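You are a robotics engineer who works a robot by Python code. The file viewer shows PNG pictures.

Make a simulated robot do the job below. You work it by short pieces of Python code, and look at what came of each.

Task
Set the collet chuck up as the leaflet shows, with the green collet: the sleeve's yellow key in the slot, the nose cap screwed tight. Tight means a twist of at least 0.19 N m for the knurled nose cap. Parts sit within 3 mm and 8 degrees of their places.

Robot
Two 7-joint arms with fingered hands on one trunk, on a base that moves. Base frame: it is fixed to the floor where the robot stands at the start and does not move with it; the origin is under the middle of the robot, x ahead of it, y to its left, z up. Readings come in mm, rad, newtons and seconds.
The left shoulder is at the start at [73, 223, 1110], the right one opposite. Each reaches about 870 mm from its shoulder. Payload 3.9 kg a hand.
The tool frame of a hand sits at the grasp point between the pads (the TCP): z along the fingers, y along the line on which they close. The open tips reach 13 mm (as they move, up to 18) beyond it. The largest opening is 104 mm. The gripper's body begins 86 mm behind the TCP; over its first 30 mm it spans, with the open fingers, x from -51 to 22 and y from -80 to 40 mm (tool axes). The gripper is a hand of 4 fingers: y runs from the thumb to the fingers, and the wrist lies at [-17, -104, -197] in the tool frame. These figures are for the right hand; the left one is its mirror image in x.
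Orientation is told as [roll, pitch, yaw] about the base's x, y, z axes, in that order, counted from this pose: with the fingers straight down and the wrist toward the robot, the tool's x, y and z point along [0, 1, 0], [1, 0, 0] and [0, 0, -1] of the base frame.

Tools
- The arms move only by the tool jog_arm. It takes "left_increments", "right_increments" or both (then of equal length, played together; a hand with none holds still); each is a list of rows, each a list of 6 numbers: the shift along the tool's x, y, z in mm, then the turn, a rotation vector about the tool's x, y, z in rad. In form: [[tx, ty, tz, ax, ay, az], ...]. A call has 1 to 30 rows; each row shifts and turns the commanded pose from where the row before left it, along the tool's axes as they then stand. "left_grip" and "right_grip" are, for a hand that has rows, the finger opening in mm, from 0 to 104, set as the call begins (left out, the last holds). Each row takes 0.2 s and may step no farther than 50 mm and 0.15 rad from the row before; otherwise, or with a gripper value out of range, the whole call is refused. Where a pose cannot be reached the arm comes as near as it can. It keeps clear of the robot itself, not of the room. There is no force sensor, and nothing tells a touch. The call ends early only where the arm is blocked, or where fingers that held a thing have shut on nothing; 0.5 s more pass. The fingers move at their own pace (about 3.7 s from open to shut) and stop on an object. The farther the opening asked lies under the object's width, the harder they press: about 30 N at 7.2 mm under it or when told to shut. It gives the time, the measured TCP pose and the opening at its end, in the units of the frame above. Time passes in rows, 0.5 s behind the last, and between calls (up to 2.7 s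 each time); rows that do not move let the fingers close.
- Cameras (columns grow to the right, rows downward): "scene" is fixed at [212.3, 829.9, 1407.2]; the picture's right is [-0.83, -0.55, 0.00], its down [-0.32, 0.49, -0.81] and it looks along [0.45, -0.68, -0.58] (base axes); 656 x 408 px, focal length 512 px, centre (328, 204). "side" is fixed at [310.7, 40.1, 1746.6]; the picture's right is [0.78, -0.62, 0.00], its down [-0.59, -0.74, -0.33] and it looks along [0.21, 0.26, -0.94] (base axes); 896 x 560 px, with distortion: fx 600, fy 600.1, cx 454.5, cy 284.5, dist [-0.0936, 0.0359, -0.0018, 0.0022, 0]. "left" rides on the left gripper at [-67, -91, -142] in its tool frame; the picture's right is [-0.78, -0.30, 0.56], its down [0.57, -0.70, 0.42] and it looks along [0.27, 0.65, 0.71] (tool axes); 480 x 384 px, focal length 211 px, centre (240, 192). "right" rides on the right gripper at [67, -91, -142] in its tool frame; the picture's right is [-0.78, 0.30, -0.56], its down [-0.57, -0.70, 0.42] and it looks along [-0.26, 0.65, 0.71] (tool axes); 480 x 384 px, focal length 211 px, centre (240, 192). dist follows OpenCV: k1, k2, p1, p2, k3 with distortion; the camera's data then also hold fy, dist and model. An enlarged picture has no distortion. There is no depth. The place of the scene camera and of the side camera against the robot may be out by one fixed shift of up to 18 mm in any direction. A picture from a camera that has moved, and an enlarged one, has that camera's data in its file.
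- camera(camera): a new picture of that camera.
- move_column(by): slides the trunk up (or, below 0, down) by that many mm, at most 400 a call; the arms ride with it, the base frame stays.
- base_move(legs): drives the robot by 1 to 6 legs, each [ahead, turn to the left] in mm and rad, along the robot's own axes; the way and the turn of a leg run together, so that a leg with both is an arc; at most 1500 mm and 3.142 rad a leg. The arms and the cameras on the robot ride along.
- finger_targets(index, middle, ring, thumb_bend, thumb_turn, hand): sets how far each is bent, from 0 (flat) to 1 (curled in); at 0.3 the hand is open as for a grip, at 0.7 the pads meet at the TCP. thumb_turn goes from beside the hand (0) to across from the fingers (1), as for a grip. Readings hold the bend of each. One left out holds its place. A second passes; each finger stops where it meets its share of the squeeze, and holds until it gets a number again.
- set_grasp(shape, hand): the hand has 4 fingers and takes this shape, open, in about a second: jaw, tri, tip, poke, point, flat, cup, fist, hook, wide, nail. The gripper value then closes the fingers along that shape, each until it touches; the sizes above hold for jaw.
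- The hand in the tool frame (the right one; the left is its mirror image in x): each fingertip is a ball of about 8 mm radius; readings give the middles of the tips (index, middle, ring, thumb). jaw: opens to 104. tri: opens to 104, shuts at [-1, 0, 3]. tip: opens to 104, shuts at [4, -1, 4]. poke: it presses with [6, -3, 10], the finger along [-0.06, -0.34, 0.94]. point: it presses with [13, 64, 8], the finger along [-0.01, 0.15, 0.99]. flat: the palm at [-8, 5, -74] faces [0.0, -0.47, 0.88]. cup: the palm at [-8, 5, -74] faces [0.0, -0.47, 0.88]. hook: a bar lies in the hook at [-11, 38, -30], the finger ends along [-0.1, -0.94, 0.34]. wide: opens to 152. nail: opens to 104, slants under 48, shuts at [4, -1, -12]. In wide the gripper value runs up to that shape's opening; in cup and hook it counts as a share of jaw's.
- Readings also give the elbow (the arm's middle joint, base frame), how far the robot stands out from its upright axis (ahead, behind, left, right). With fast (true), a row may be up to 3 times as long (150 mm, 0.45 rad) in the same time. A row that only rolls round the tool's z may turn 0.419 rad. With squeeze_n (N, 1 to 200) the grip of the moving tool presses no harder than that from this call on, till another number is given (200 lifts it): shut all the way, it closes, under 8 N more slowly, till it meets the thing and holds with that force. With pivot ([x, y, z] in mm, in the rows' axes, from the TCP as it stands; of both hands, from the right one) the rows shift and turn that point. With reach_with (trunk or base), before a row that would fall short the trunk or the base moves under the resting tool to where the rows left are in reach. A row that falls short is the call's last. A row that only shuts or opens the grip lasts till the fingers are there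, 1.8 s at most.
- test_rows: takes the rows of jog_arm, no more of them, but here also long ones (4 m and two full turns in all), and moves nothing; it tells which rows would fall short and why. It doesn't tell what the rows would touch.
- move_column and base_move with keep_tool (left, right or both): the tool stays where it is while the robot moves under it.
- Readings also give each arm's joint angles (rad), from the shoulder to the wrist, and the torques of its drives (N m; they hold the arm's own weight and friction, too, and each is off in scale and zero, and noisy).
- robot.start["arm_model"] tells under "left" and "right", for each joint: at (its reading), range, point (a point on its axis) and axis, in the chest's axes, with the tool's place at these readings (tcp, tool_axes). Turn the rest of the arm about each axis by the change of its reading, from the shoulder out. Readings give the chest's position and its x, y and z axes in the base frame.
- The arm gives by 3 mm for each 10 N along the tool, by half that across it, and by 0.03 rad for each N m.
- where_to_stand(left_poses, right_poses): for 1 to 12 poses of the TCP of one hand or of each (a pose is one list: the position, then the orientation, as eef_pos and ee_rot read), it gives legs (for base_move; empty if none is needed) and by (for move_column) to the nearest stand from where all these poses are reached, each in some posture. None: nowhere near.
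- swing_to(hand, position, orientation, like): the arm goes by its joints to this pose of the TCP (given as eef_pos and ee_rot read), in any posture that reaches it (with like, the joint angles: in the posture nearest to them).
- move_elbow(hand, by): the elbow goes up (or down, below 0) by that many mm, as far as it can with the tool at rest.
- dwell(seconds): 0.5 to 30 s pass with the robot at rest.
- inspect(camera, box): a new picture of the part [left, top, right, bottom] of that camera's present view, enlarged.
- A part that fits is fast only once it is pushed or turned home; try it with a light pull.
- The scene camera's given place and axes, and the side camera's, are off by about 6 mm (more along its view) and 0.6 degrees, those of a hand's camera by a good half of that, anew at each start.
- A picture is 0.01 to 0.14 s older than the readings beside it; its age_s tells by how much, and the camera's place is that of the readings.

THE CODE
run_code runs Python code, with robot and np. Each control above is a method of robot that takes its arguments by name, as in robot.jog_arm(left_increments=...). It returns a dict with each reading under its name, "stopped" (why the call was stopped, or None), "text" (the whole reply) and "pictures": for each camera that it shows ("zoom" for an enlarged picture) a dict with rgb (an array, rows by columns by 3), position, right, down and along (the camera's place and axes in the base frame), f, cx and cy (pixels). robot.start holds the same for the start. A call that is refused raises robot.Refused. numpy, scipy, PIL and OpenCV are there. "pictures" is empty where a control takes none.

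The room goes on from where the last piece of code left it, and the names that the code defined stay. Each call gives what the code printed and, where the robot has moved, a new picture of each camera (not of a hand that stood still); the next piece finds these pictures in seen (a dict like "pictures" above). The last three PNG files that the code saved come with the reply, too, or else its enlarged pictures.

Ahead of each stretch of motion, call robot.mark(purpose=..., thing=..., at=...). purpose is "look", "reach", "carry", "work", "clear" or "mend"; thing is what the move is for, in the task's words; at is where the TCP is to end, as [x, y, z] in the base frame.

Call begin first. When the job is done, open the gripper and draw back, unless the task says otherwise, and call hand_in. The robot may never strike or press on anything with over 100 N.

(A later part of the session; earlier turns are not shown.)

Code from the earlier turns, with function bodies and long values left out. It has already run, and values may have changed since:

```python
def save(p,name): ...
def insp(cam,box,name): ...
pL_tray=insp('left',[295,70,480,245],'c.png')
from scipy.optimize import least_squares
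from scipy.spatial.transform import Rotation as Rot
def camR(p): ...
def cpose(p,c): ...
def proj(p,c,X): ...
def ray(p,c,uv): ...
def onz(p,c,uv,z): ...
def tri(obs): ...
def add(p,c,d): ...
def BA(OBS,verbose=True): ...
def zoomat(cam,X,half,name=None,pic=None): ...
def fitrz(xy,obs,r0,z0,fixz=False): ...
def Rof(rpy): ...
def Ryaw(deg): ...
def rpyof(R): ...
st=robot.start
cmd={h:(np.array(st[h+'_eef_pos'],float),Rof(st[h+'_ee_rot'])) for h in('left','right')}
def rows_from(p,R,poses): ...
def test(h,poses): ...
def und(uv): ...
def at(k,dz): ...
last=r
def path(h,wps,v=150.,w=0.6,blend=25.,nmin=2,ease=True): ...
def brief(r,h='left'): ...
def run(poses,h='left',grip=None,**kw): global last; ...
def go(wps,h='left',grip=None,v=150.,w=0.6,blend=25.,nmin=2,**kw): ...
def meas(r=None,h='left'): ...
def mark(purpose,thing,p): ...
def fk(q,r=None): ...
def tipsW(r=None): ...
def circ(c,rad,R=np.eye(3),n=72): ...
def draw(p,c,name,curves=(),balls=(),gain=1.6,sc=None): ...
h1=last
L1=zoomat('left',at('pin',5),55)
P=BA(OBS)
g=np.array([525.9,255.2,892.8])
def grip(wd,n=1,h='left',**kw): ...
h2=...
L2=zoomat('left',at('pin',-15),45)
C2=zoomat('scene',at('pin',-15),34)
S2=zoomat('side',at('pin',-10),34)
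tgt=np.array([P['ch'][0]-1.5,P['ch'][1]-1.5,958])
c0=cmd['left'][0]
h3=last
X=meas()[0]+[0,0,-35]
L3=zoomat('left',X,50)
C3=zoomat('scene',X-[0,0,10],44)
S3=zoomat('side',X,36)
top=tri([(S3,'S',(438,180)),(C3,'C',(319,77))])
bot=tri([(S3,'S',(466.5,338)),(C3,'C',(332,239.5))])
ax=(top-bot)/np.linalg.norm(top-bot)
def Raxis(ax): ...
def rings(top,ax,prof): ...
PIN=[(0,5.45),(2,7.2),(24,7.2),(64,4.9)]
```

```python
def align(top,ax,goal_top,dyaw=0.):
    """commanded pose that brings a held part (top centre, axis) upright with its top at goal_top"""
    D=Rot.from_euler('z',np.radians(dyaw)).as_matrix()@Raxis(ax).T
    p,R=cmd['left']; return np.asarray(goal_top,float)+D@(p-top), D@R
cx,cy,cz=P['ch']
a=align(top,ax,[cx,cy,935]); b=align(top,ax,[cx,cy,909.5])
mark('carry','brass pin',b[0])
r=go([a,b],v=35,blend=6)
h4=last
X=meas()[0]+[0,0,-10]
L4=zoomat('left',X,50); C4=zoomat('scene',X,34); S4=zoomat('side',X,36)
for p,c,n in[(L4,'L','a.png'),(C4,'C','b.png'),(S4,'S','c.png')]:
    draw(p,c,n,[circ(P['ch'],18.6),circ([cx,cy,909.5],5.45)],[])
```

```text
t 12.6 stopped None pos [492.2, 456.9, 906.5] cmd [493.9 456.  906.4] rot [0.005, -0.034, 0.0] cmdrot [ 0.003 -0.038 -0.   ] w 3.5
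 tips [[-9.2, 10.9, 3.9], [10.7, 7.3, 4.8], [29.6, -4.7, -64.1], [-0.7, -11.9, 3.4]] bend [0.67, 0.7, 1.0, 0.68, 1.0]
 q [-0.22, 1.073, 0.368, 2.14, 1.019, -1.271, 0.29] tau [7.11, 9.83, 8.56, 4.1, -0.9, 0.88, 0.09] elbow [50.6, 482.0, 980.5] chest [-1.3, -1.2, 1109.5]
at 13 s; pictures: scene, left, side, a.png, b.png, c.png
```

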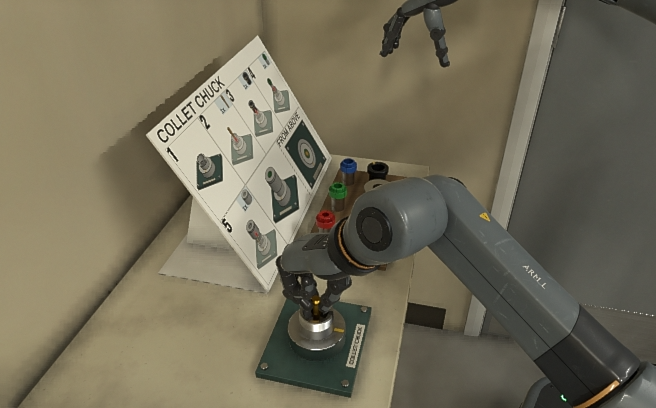

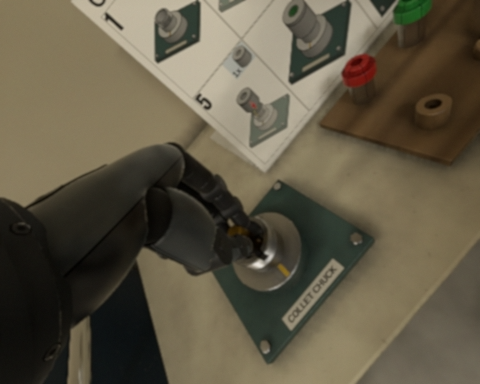

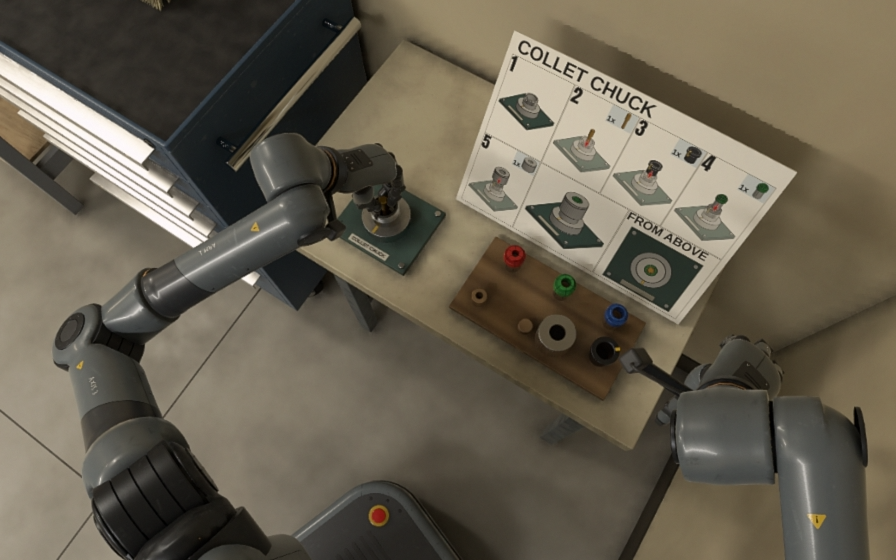

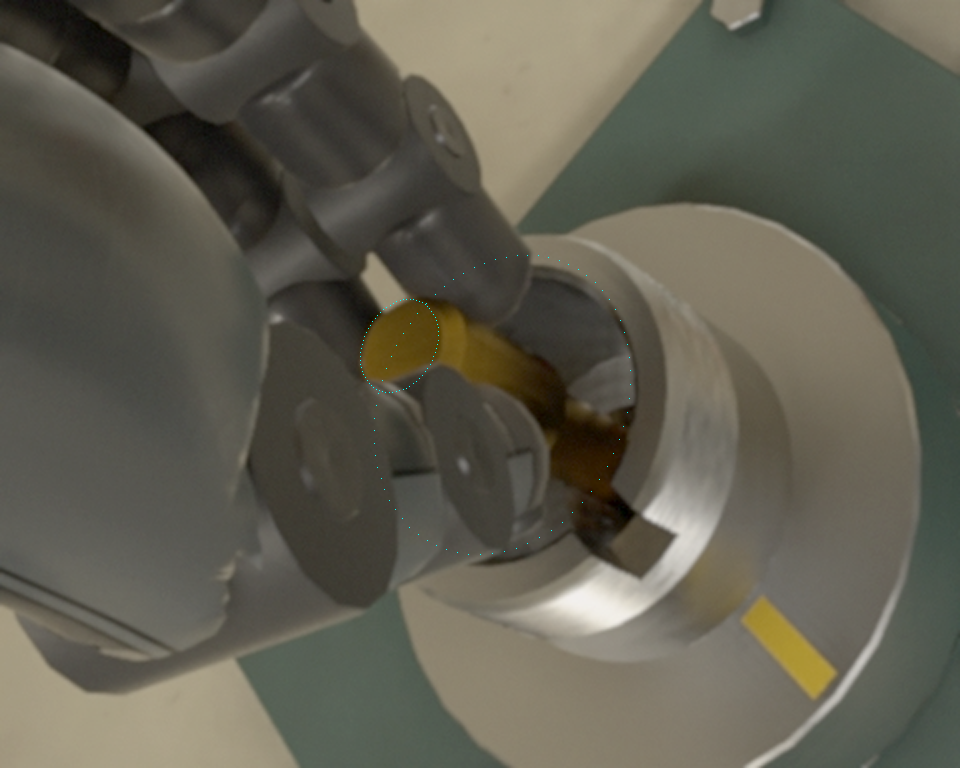

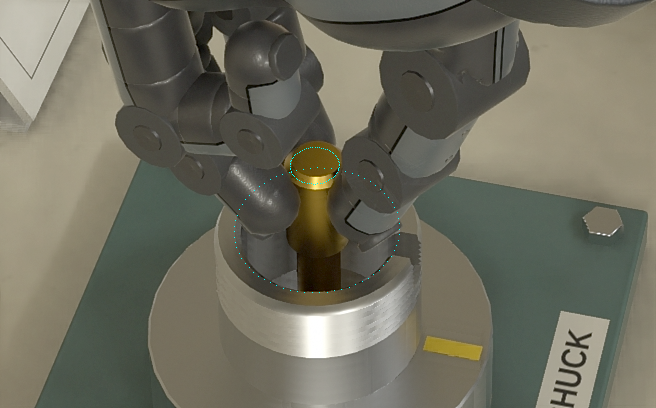

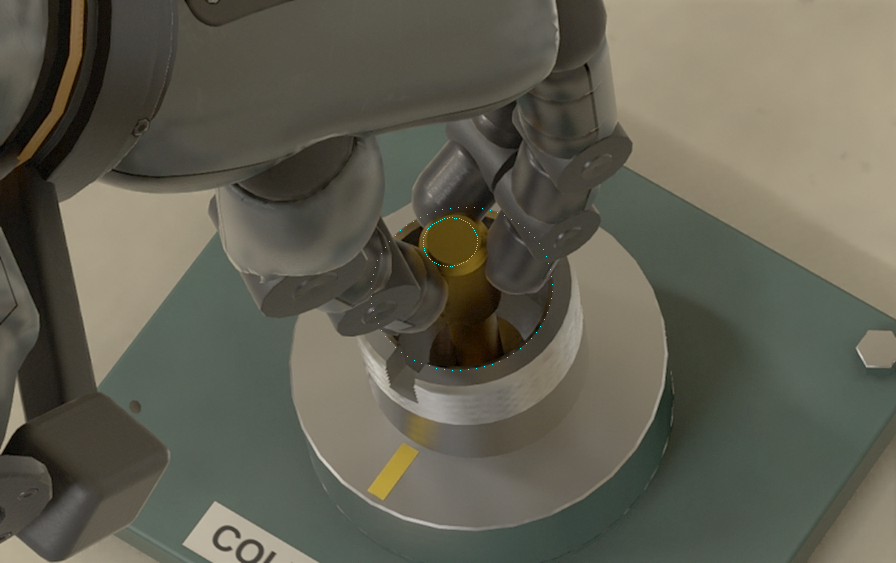

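```python
mark('clear','brass pin',cmd['left'][0])
r=grip(24)
h5=last
C5=zoomat('scene',X,34); S5=zoomat('side',X,36)
for p,c,n in[(C5,'C','b.png'),(S5,'S','c.png')]:
    draw(p,c,n,[circ(P['ch'],18.6),circ([cx,cy,902],5.45)],[])
for y0 in (-35,-20,0,70,80):
    print(y0,test('left',[(at('ch',60),Ryaw(0)),(at('sleeve',70),Ryaw(y0)),(at('sleeve',0),Ryaw(y0)),(at('sleeve',70),Ryaw(y0)),(at('ch',60),Ryaw(y0-127.5)),(at('ch',8),Ryaw(y0-127.5))]).split('\n')[0])
```

```text
t 14.0 stopped None pos [492.4, 456.7, 906.8] cmd [493.9 456.  906.4] rot [0.005, -0.034, 0.0] cmdrot [ 0.003 -0.038 -0.   ] w 24.2
 tips [[-9.1, 20.6, 4.0], [10.9, 20.1, 3.7], [29.9, -7.5, -54.8], [0.2, -21.2, 3.1]] bend [0.61, 0.61, 0.96, 0.61, 1.0]
 q [-0.22, 1.073, 0.368, 2.14, 1.019, -1.272, 0.29] tau [6.46, 10.26, 8.5, 4.66, -0.83, 0.72, 0.06] elbow [50.6, 482.0, 980.5] chest [-1.3, -1.3, 1109.5]
-35 every row is in reach
-20 every row is in reach
0 every row is in reach
70 left hand would fall short: row 2, 3, 4, 5 (row 2: the arm would meet the other arm; short by 40.0 mm and 0.122 rad; another posture of the arm reaches the last pose; with reach_with the robot looks for a place from which the rows are in reach)
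80 left hand would fall short: row 2, 3, 4, 5 (row 2: the arm would meet the other arm; short by 50.0 mm and 0.175 rad; another posture of the arm reaches the last pose; with reach_with the robot looks for a place from which the rows are in reach)
at 14 s; pictures: scene, left, side, b.png, c.png
```

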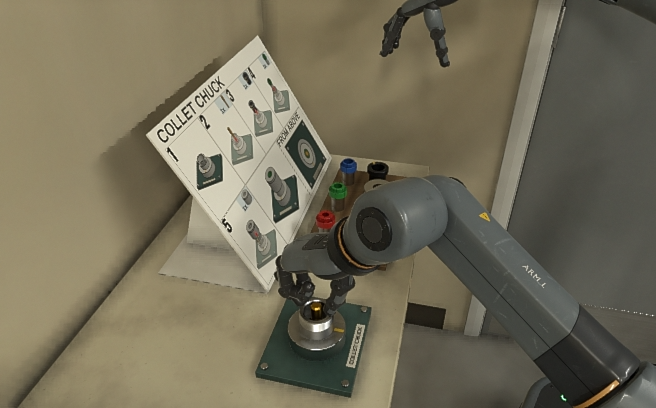

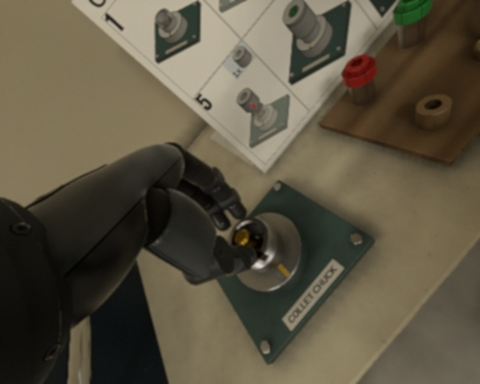

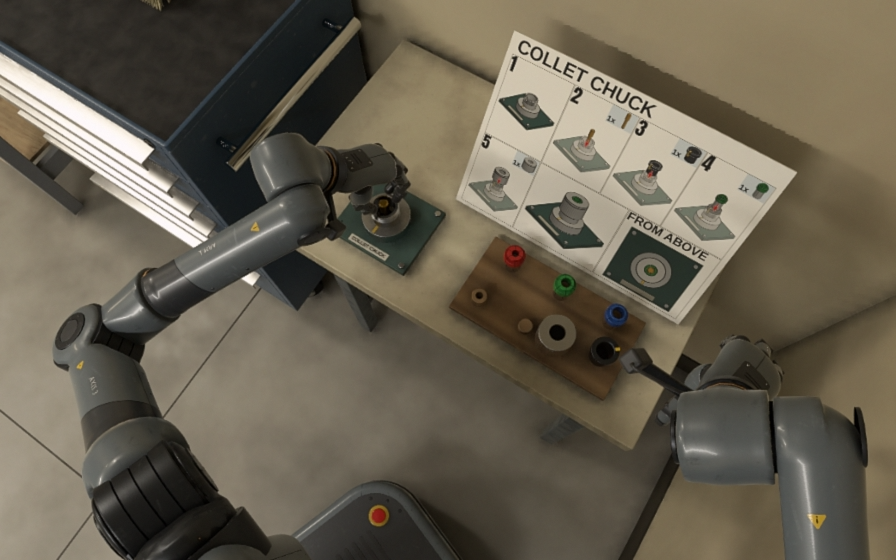

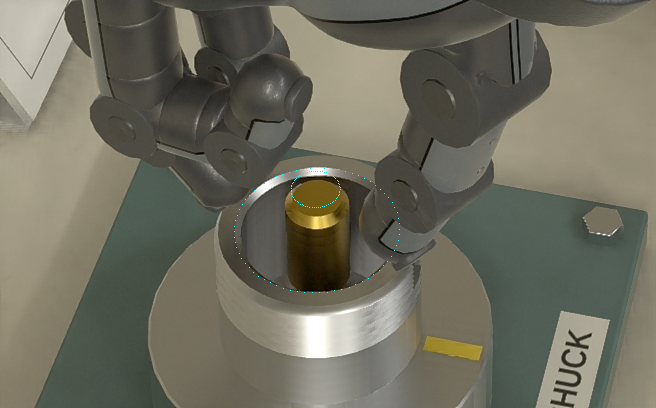

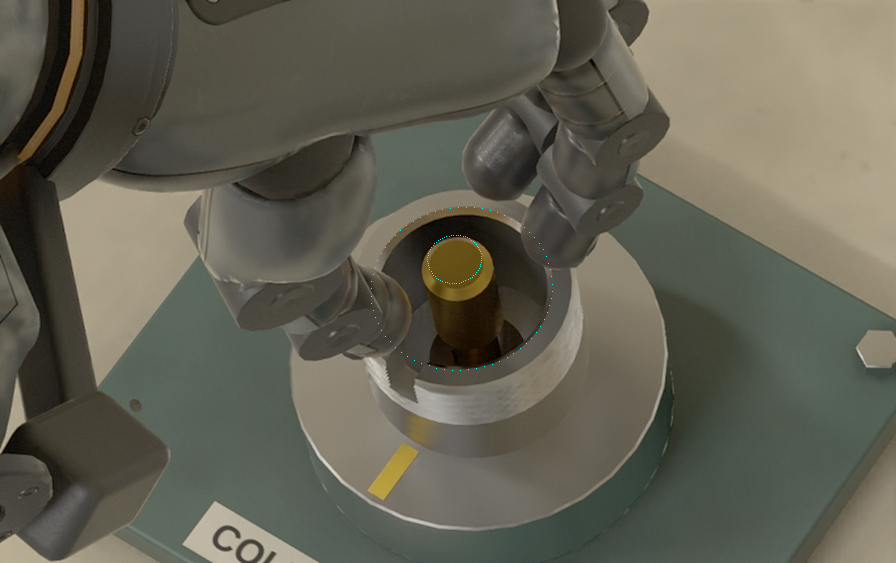

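```python
pin_top=tri([(S5,'S',(455,264)),(C5,'C',(317,197))]); print('pin top',pin_top,pin_top-P['ch'])
YS=-25
gS=P['sleeve']-Ryaw(YS)@np.array([0.7,0.4,0]); gS[2]=870.0
mark('reach','sleeve',gS)
c0=cmd['left'][0]
r=go([(c0+[0,0,40],Ryaw(0)),(gS+[-10,30,62],Ryaw(YS)),(gS+[0,0,32],Ryaw(YS))],grip=55,v=170,blend=25)
h6=last
X=at('sleeve',10)
L6=zoomat('left',X,60); C6=zoomat('scene',X,34); S6=zoomat('side',X,36); R6=zoomat('right',X,45)
for p,c,n in[(L6,'L','a.png'),(R6,'R','b.png'),(S6,'S','c.png')]:
    draw(p,c,n,[circ(P['sleeve'],21.5),circ(P['sleeve'],14.45)],tipsW()[[0,1,3]])
```

```text
pin top [494.681 458.876 899.691] [-0.248  0.02  10.463]
t 17.7 stopped None pos [612.4, 70.9, 903.0] cmd [615.7  68.3 902. ] rot [0.003, -0.001, -0.438] cmdrot [ 0.     0.    -0.436] w 52.4
 tips [[-9.9, 34.4, 3.8], [11.8, 35.5, 4.4], [29.5, -6.5, -53.9], [-0.3, -35.7, 2.7]] bend [0.49, 0.49, 0.95, 0.5, 1.0]
 q [0.81, 0.735, -0.719, 1.913, 0.771, -1.354, 0.609] tau [14.83, 4.19, 8.51, 5.18, -1.08, 0.69, 0.01] elbow [293.1, 369.3, 984.5] chest [-1.4, -1.4, 1109.5]
at 18 s; pictures: scene, left, side, a.png, b.png, c.png
```

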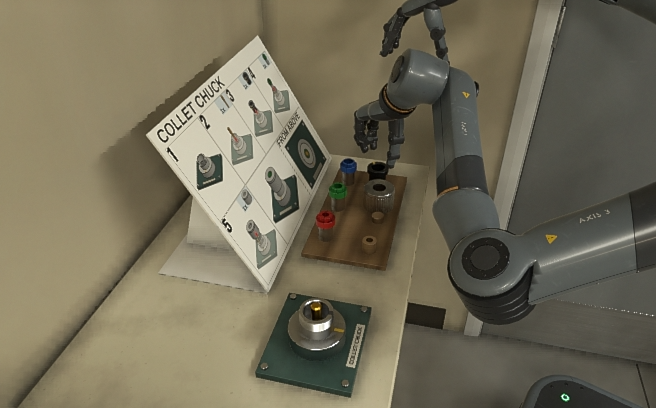

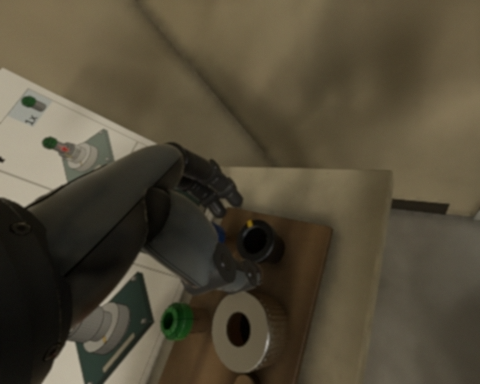

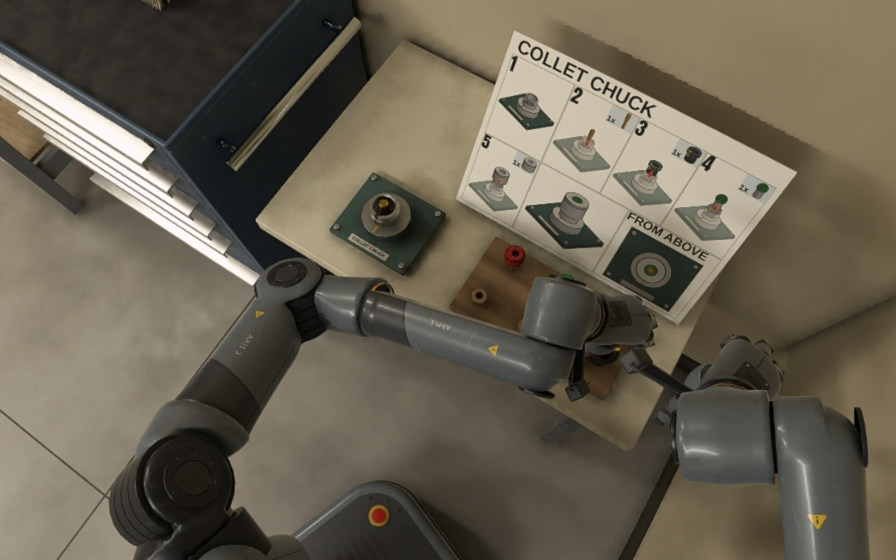

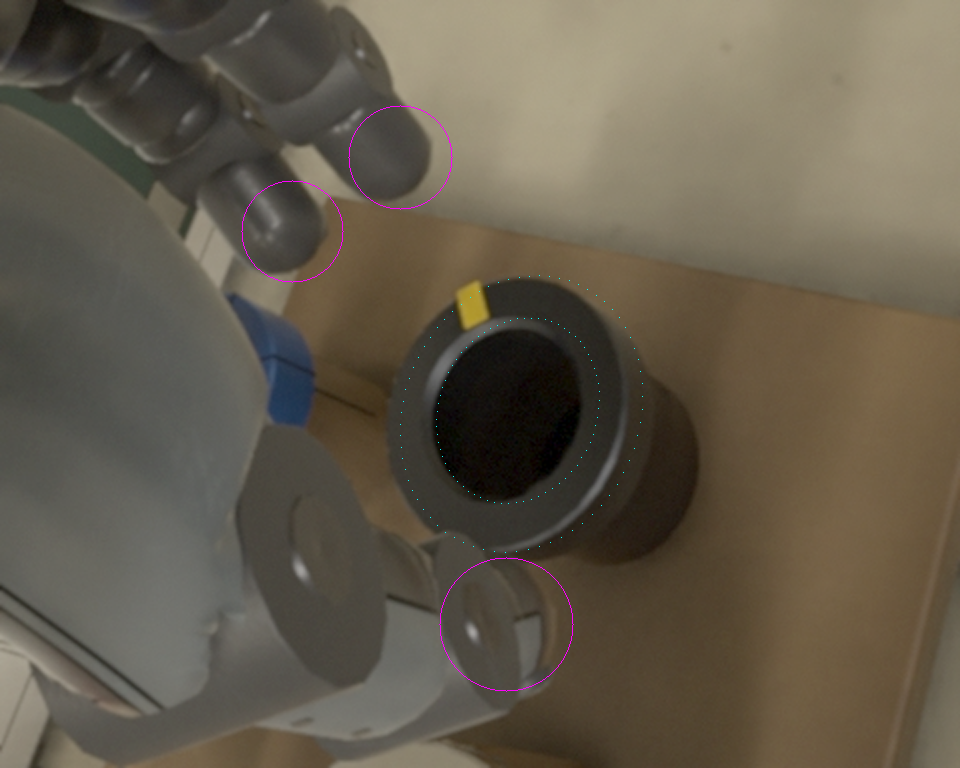

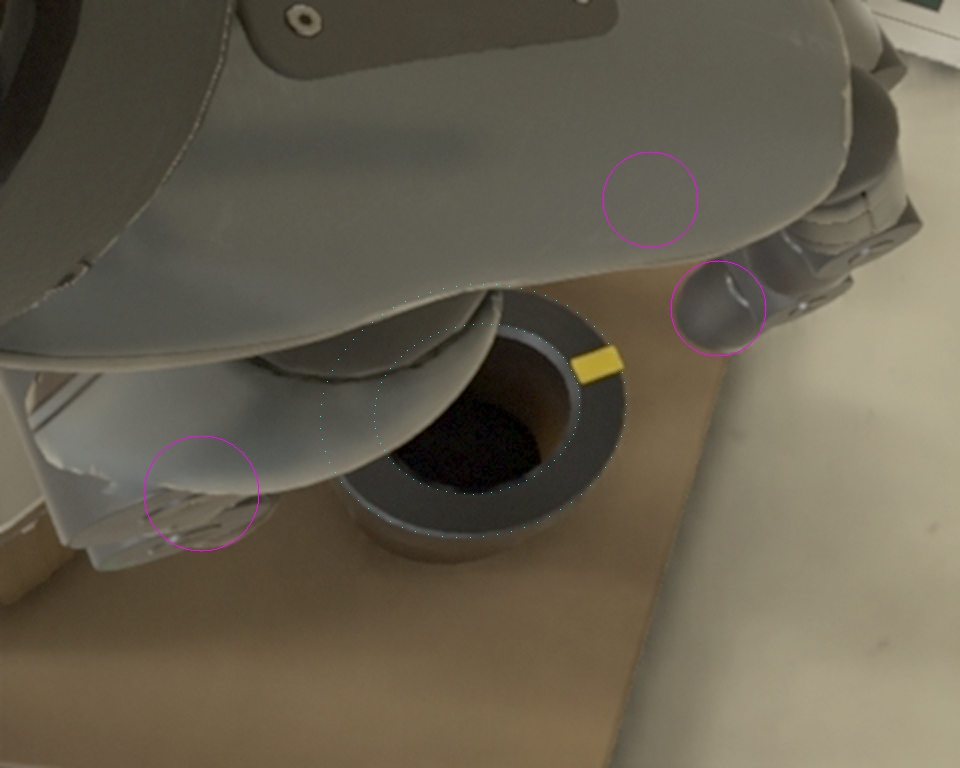

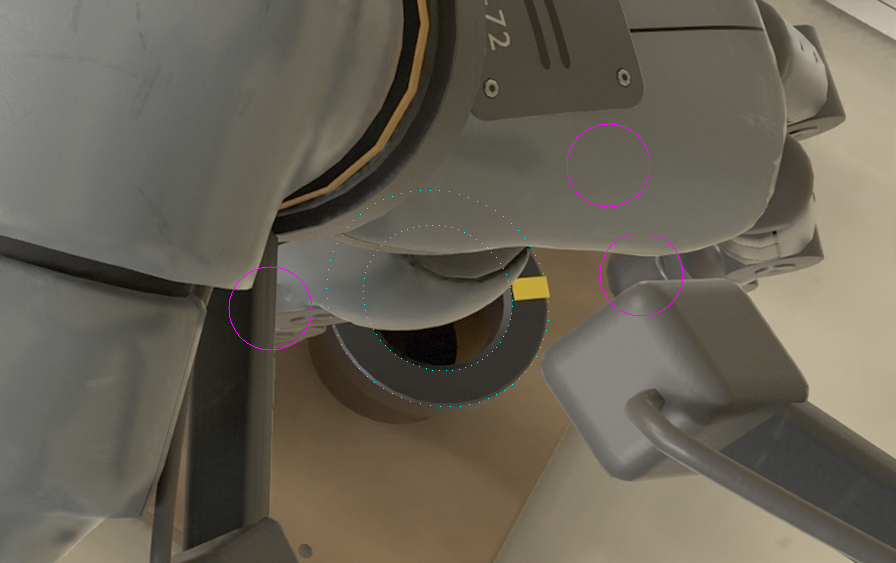

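```python
cmd['left']=(meas()[0],cmd['left'][1])
r=go([(gS+[0,0,20],Ryaw(YS)),(gS,Ryaw(YS))],v=55,blend=8)
h7=last
X=at('sleeve',0)
L7=zoomat('left',X,60); C7=zoomat('scene',X,34); S7=zoomat('side',X,36); R7=zoomat('right',X,45)
for p,c,n in[(L7,'L','a.png'),(R7,'R','b.png'),(C7,'C','c.png')]:
    draw(p,c,n,[circ(P['sleeve'],21.5),circ(at('sleeve',-7.5),21.5)],tipsW()[[0,1,3]])
```

```text
t 19.0 stopped None pos [617.5, 68.0, 871.7] cmd [615.7  68.3 870. ] rot [0.003, -0.001, -0.438] cmdrot [ 0.     0.    -0.436] w 52.4
 tips [[-9.9, 34.4, 3.8], [11.8, 35.5, 4.4], [29.5, -6.5, -53.9], [-0.3, -35.7, 2.7]] bend [0.49, 0.49, 0.95, 0.5, 1.0]
 q [0.773, 0.712, -0.757, 1.874, 0.719, -1.293, 0.606] tau [15.02, 3.29, 8.31, 5.11, -1.11, 0.69, 0.08] elbow [293.5, 366.8, 973.9] chest [-1.3, -1.4, 1109.5]
at 19 s; pictures: scene, left, side, a.png, b.png, c.png
```

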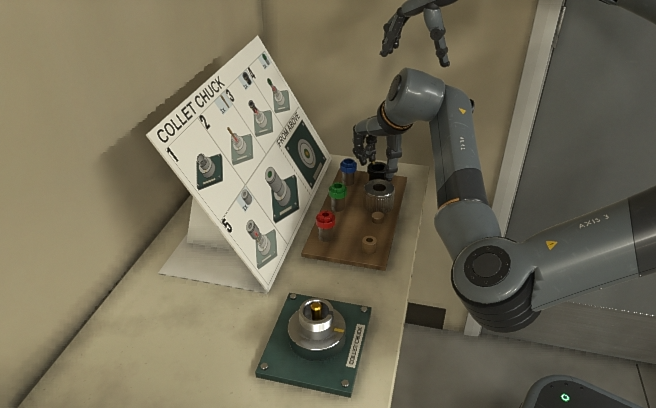

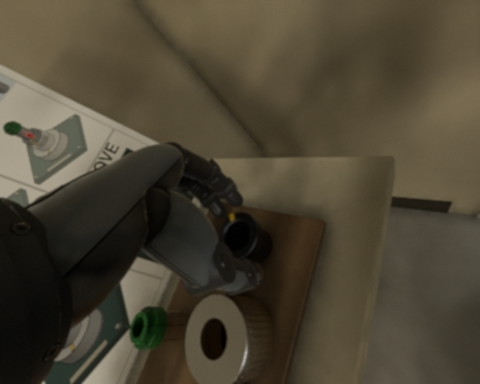

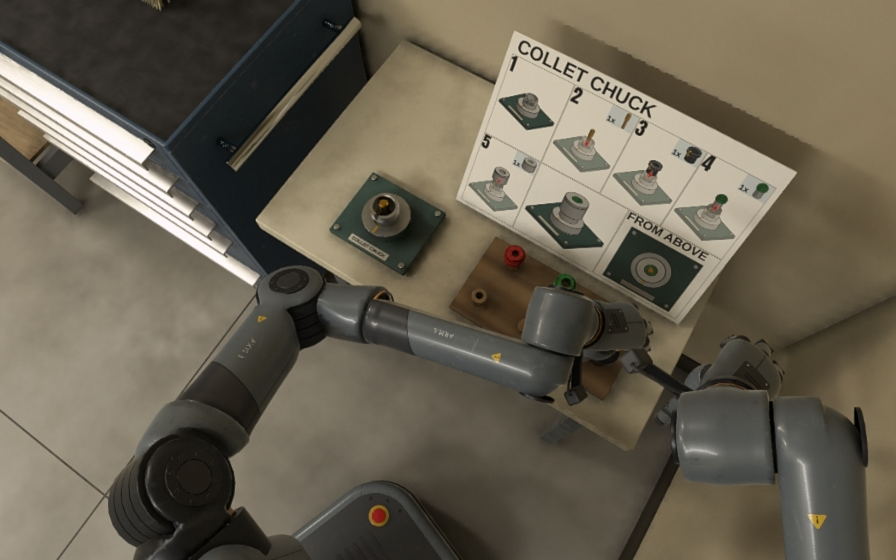

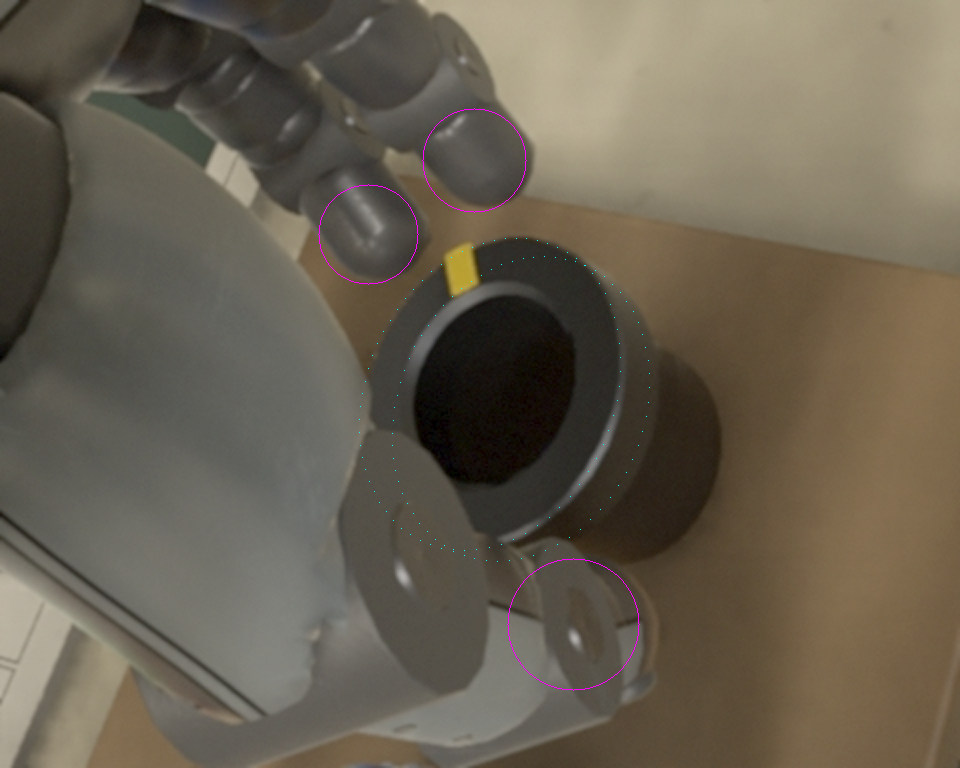

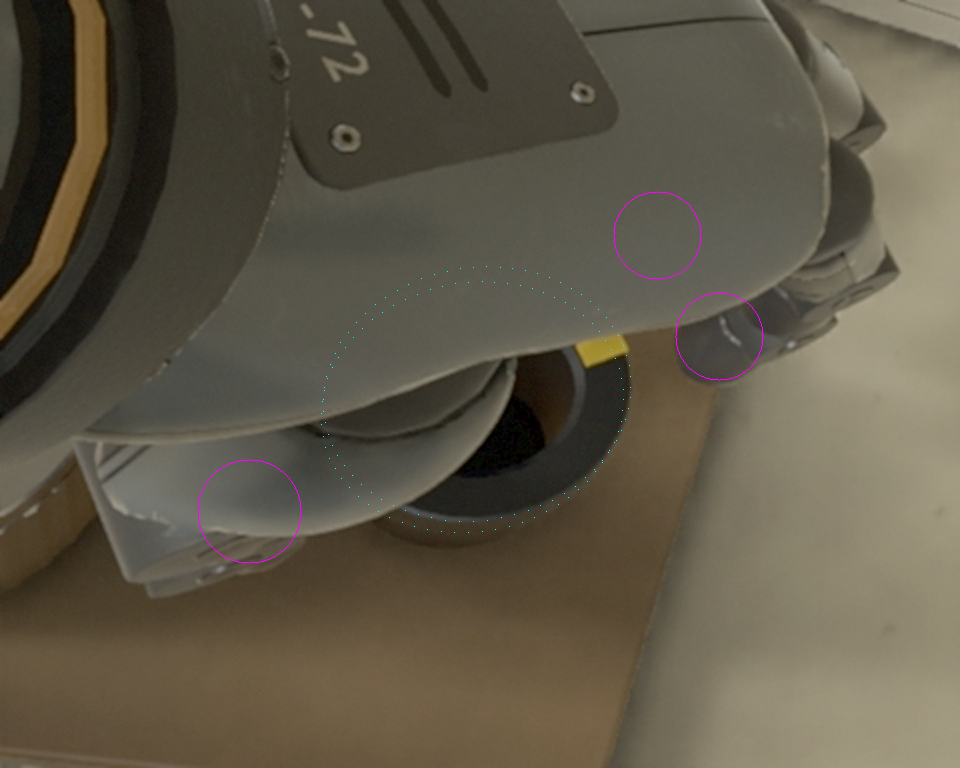

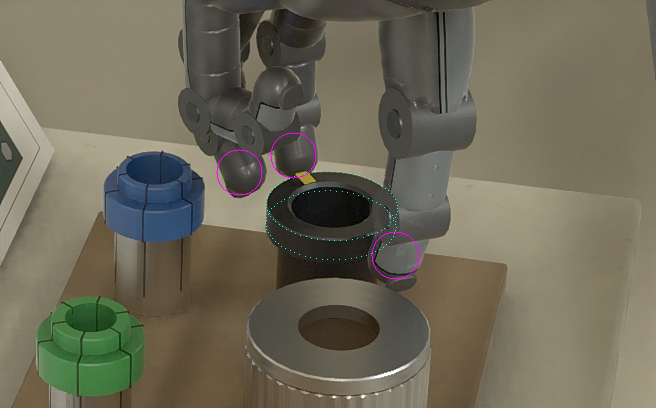

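```python
off=np.array([-67,-91,-142.])
for h,L in[(st,pL_tray),(h1,L1),(h2,L2),(h3,L3),(h4,L4),(h6,L6),(h7,L7)]:
    p,R=meas(h); print(p,'cam->',(L['position']-R@off).round(1),'fk',fk(h['left_joint angles'],h)[0].round(1),'d',(R.T@(L['position']-p)-off).round(1))
i7=tri([(C7,'C',(295,157)),(R7,'R',(719/2,343/2))]); print(i7,tipsW()[0],P['sleeve'])
```

```text
[ 472.3  379.2 1072.5] cam-> [ 474.   378.8 1071.9] fk [ 471.9  377.3 1072.3] d [-0.4  1.7  0.6]
[530.9 254.7 923.4] cam-> [531.4 255.5 923.1] fk [529.7 254.  924.4] d [0.8 0.5 0.3]
[524.9 255.9 893.3] cam-> [524.8 255.5 893.3] fk [522.7 255.  893.8] d [-0.4 -0.1  0. ]
[492.1 459.8 957. ] cam-> [490.8 459.1 955.8] fk [488.8 458.5 957.2] d [-0.7 -1.3  1.2]
[492.2 456.9 906.5] cam-> [492.1 457.6 905.8] fk [490.  456.4 906.8] d [ 0.7 -0.2  0.7]
[612.4  70.9 903. ] cam-> [613.9  71.5 902.6] fk [611.4  69.8 903.2] d [1.2 1.1 0.4]
[617.5  68.  871.7] cam-> [615.8  67.  869.1] fk [615.   66.7 870.6] d [-1.6 -1.1  2.6]
[643.989  43.877 866.945] [644.462  44.453 867.905] [616.402  68.78  870.117]
at 19 s; pictures: none, as the robot has not moved
```

```python
FKO=np.array([1.9,1.0,-0.5])
def est(r=None):
    r=r or last; p,R=fk(r['left_joint angles'],r); return p+FKO,Rof(r['left_ee_rot'])
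def tipsW(r=None):
    r=r or last; p,R=est(r); return p+np.array(r['left_fingertips'])@R.T
r=grip(25,squeeze_n=14)
h8=last
L8=zoomat('left',X,60); C8=zoomat('scene',X,34); S8=zoomat('side',X,36); R8=zoomat('right',X,45)
for p,c,n in[(L8,'L','a.png'),(R8,'R','b.png'),(C8,'C','c.png')]:
    draw(p,c,n,[circ(P['sleeve'],21.5),circ(at('sleeve',-7.5),21.5)],tipsW()[[0,1,3]])
```

```text
t 20.3 stopped None pos [617.7, 68.1, 871.7] cmd [615.7  68.3 870. ] rot [0.003, -0.003, -0.437] cmdrot [ 0.     0.    -0.436] w 36.6
 tips [[-9.5, 25.9, 4.0], [11.8, 26.4, 4.4], [30.0, -7.2, -59.7], [0.2, -24.8, 2.8]] bend [0.56, 0.56, 0.99, 0.56, 1.0]
 q [0.773, 0.712, -0.757, 1.874, 0.717, -1.292, 0.606] tau [15.39, 3.41, 8.4, 5.34, -1.09, 0.62, 0.09] elbow [289.1, 367.0, 976.2] chest [-1.1, -1.4, 1109.5]
at 20 s; pictures: scene, left, side, a.png, b.png, c.png
```

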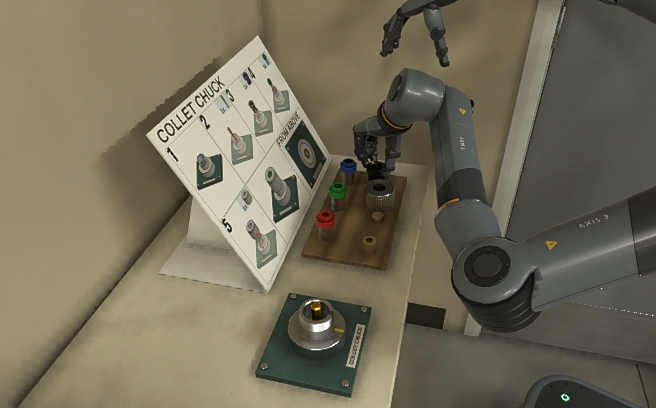

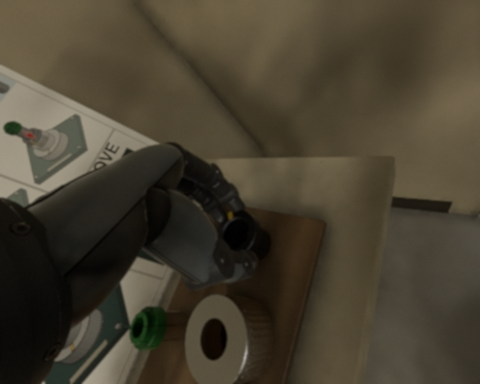

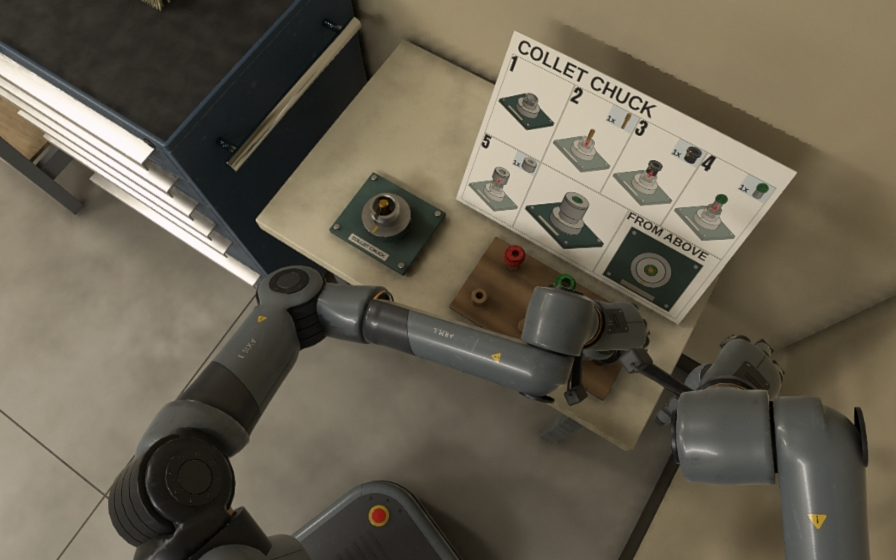

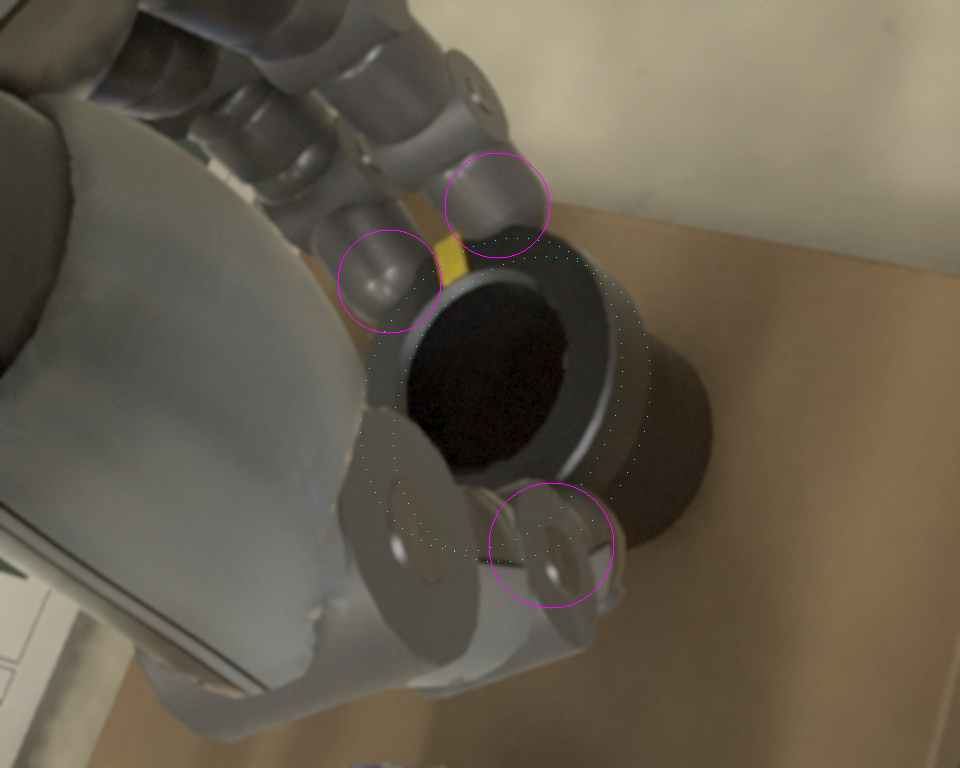

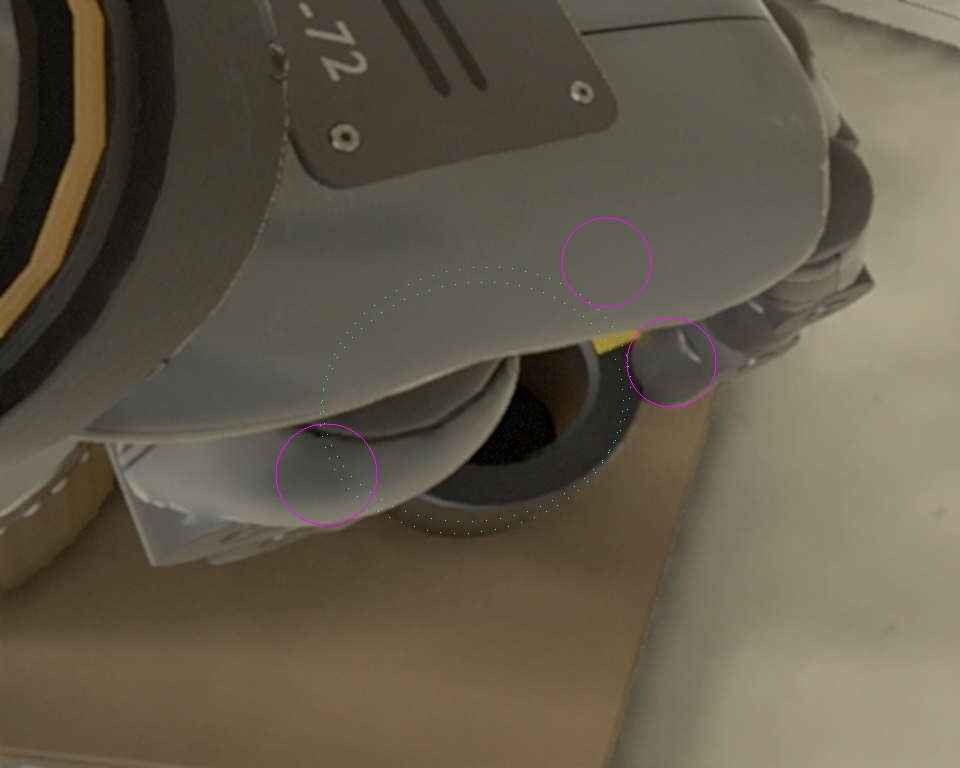

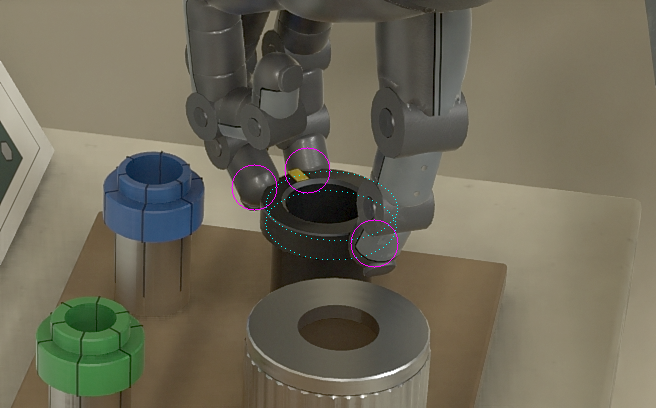

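```python
c0=cmd['left'][0]; e0=est()[0]-c0; print('est-cmd',e0)
YP=YS-127.4
tgt=np.array([cx,cy,949.])-Ryaw(YP)@np.array([0.9,2.0,0])-e0
poses=path('left',[(c0+[0,0,58],Ryaw(YS)),(c0+[-15,50,76],Ryaw(YS-14)),(tgt+[6,-20,6],Ryaw(YP+5)),(tgt,Ryaw(YP))],v=130,w=0.72,blend=20)
print(len(poses)); t=test('left',poses[:30]); print(t)
if t.startswith('every'):
    mark('carry','sleeve',[tgt[0],tgt[1],897])
    r=run(poses); h9=last
    X=est()[0]+[0,0,-25]
    L9=zoomat('left',X,64); C9=zoomat('scene',X-[0,0,10],44); S9=zoomat('side',X,36)
    for p,c,n in[(L9,'L','a.png'),(C9,'C','b.png'),(S9,'S','c.png')]:
        draw(p,c,n,[circ(P['ch'],18.6)],[])
    print(est()[0])
```

```text
est-cmd [ 1.687 -0.592  0.316]
21
every row is in reach
left fingertips at the last pose, as now bent (base frame): [[469.0, 456.0, 944.0], [478.0, 438.0, 944.0], [516.0, 437.0, 1008.0], [518.0, 471.0, 945.0]]
t 25.2 stopped None pos [495.8, 461.7, 947.1] cmd [494.6 461.2 948.7] rot [0.0, -0.001, -2.657] cmdrot [ 0.    0.   -2.66] w 36.6
 tips [[-9.5, 25.9, 4.0], [11.8, 26.4, 4.4], [30.1, -4.2, -64.6], [0.2, -24.8, 2.8]] bend [0.56, 0.56, 1.0, 0.56, 1.0]
 q [1.477, 1.393, -1.511, 1.243, 2.231, -2.012, -2.45] tau [15.21, 5.23, 7.82, -1.2, -0.49, -0.56, 0.13] elbow [249.5, 455.9, 1187.8] chest [-1.2, -1.2, 1109.5]
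[496.141 459.572 946.911]
at 25 s; pictures: scene, left, side, a.png, b.png, c.png
```

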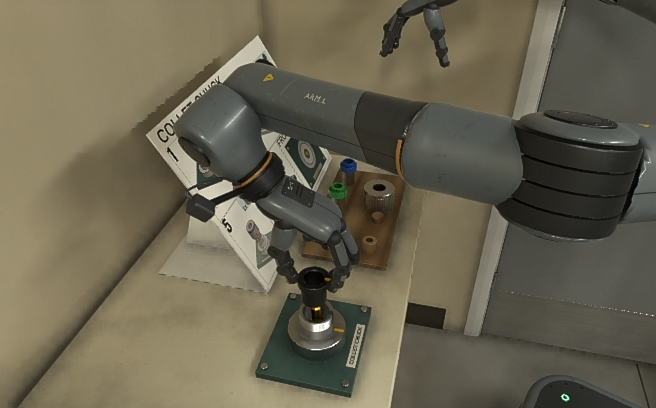

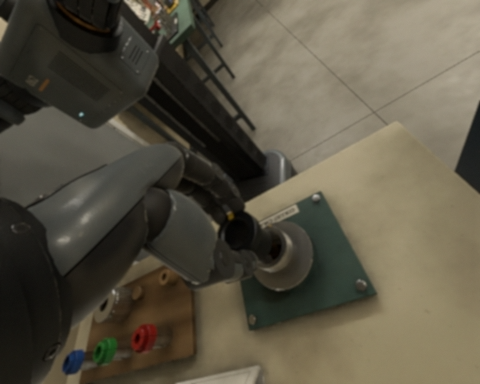

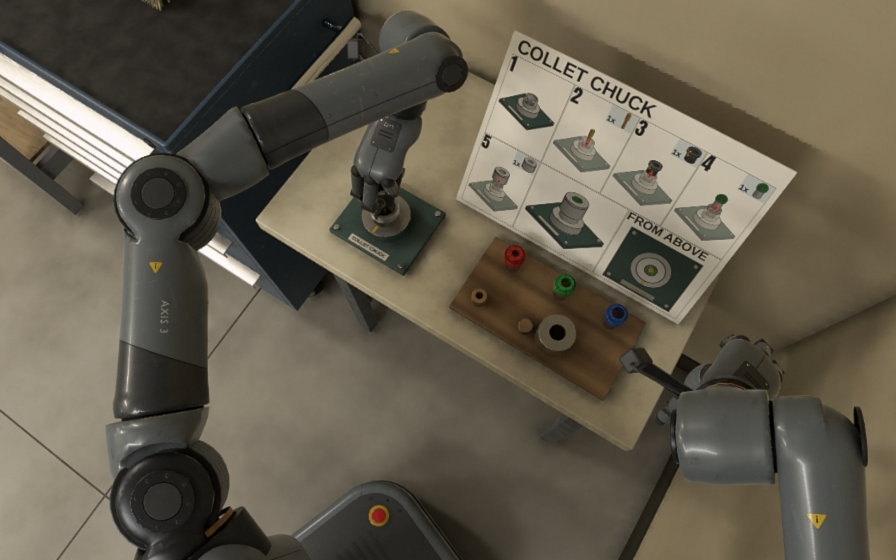

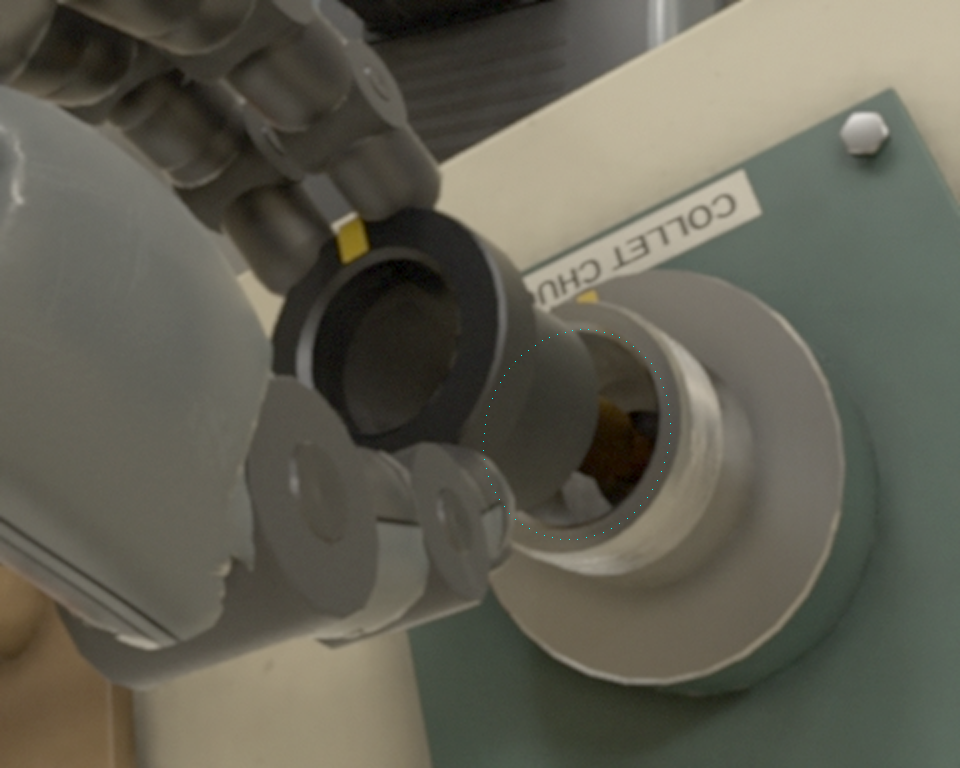

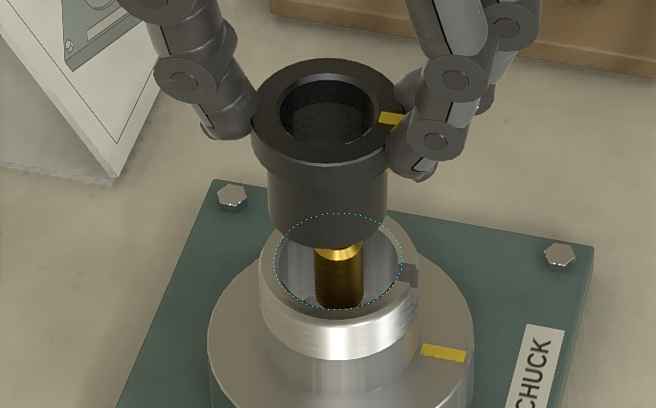

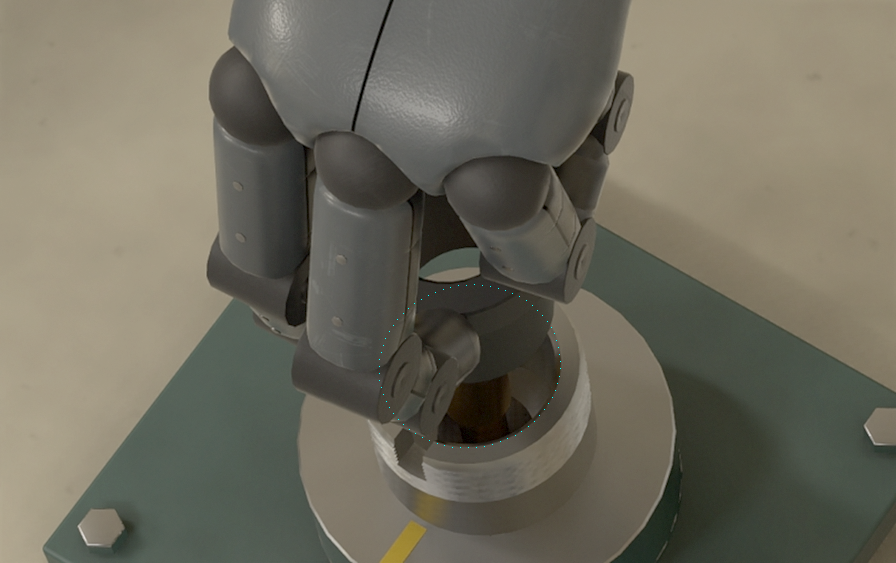

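```python
def fitpose(obs,top0,ax0=np.array([0,0,1.]),tiltsd=0.1):
    """obs: (pic,cam,depth,radius,[uv...])"""
    def unpack(v):
        a=np.array([v[3],v[4],1.]); return v[:3],a/np.linalg.norm(a)
    def res(v):
        t,a=unpack(v); out=[]
        for p,c,d,r_,uvs in obs:
            cv=proj(p,c,circ(t-a*d,r_,Raxis(a),361))
            for uv in uvs:
                i=np.argmin(np.linalg.norm(cv[:-1]-uv,axis=1)); tg=cv[(i+1)%360]-cv[(i-1)%360]; tg/=np.linalg.norm(tg); e=uv-cv[i]
                out.append(tg[0]*e[1]-tg[1]*e[0])
        return np.r_[out,(v[3:]-ax0[:2])/tiltsd]
    s=least_squares(res,np.r_[top0,ax0[:2]],x_scale=[1,1,1,.02,.02]); t,a=unpack(s.x)
    print('res',s.fun.round(1)); print('sd',np.sqrt(np.diag(np.linalg.inv(s.jac.T@s.jac))))
    print('top',t,'rel',t-P['ch'],'axis',a,'tilt deg',np.degrees(np.arccos(a[2])))
    return t,a
SL=[(0,21.3),(0,14.45),(7.5,21.5),(37.4,17.0)]
top,ax=fitpose([(C9,'C',0,21.3,[(327,58),(251,112),(327,165),(275,73),(380,73)]),(C9,'C',0,14.45,[(277,109),(378,109),(327,73),(327,146)]),
 (C9,'C',37.4,17,[(328,249),(270,208),(386,210),(290,238),(366,238)]),(S9,'S',37.4,17,[(552,315),(535,354),(500,376),(475,381)]),(S9,'S',0,14.45,[(450,283),(425,279),(478,277)])],est()[0])
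C9z=zoomat('scene',top-ax*22,30); S9z=zoomat('side',top-ax*30,26)
for p,c,n in[(L9,'L','a.png'),(C9z,'C','b.png'),(S9z,'S','c.png')]: draw(p,c,n,rings(top,ax,SL)+[circ(P['ch'],18.6)],gain=2.0,sc=2 if c!='S' else 1)
```

```text
res [-2.1 -2.9 -0.3 -2.4 -1.7 -3.9  0.1 -0.3 -0.9  0.2 -1.5 -1.  -1.1  0.   1.   2.  -0.8 -2.5 -0.9 -4.1  1.3 -0.1  0. ]
sd [0.162 0.107 0.136 0.006 0.004]
top [497.144 459.119 948.453] rel [ 2.215  0.264 59.225] axis [-0.01   0.003  1.   ] tilt deg 0.5838960188464454
at 25 s; pictures: a.png, b.png, c.png
```

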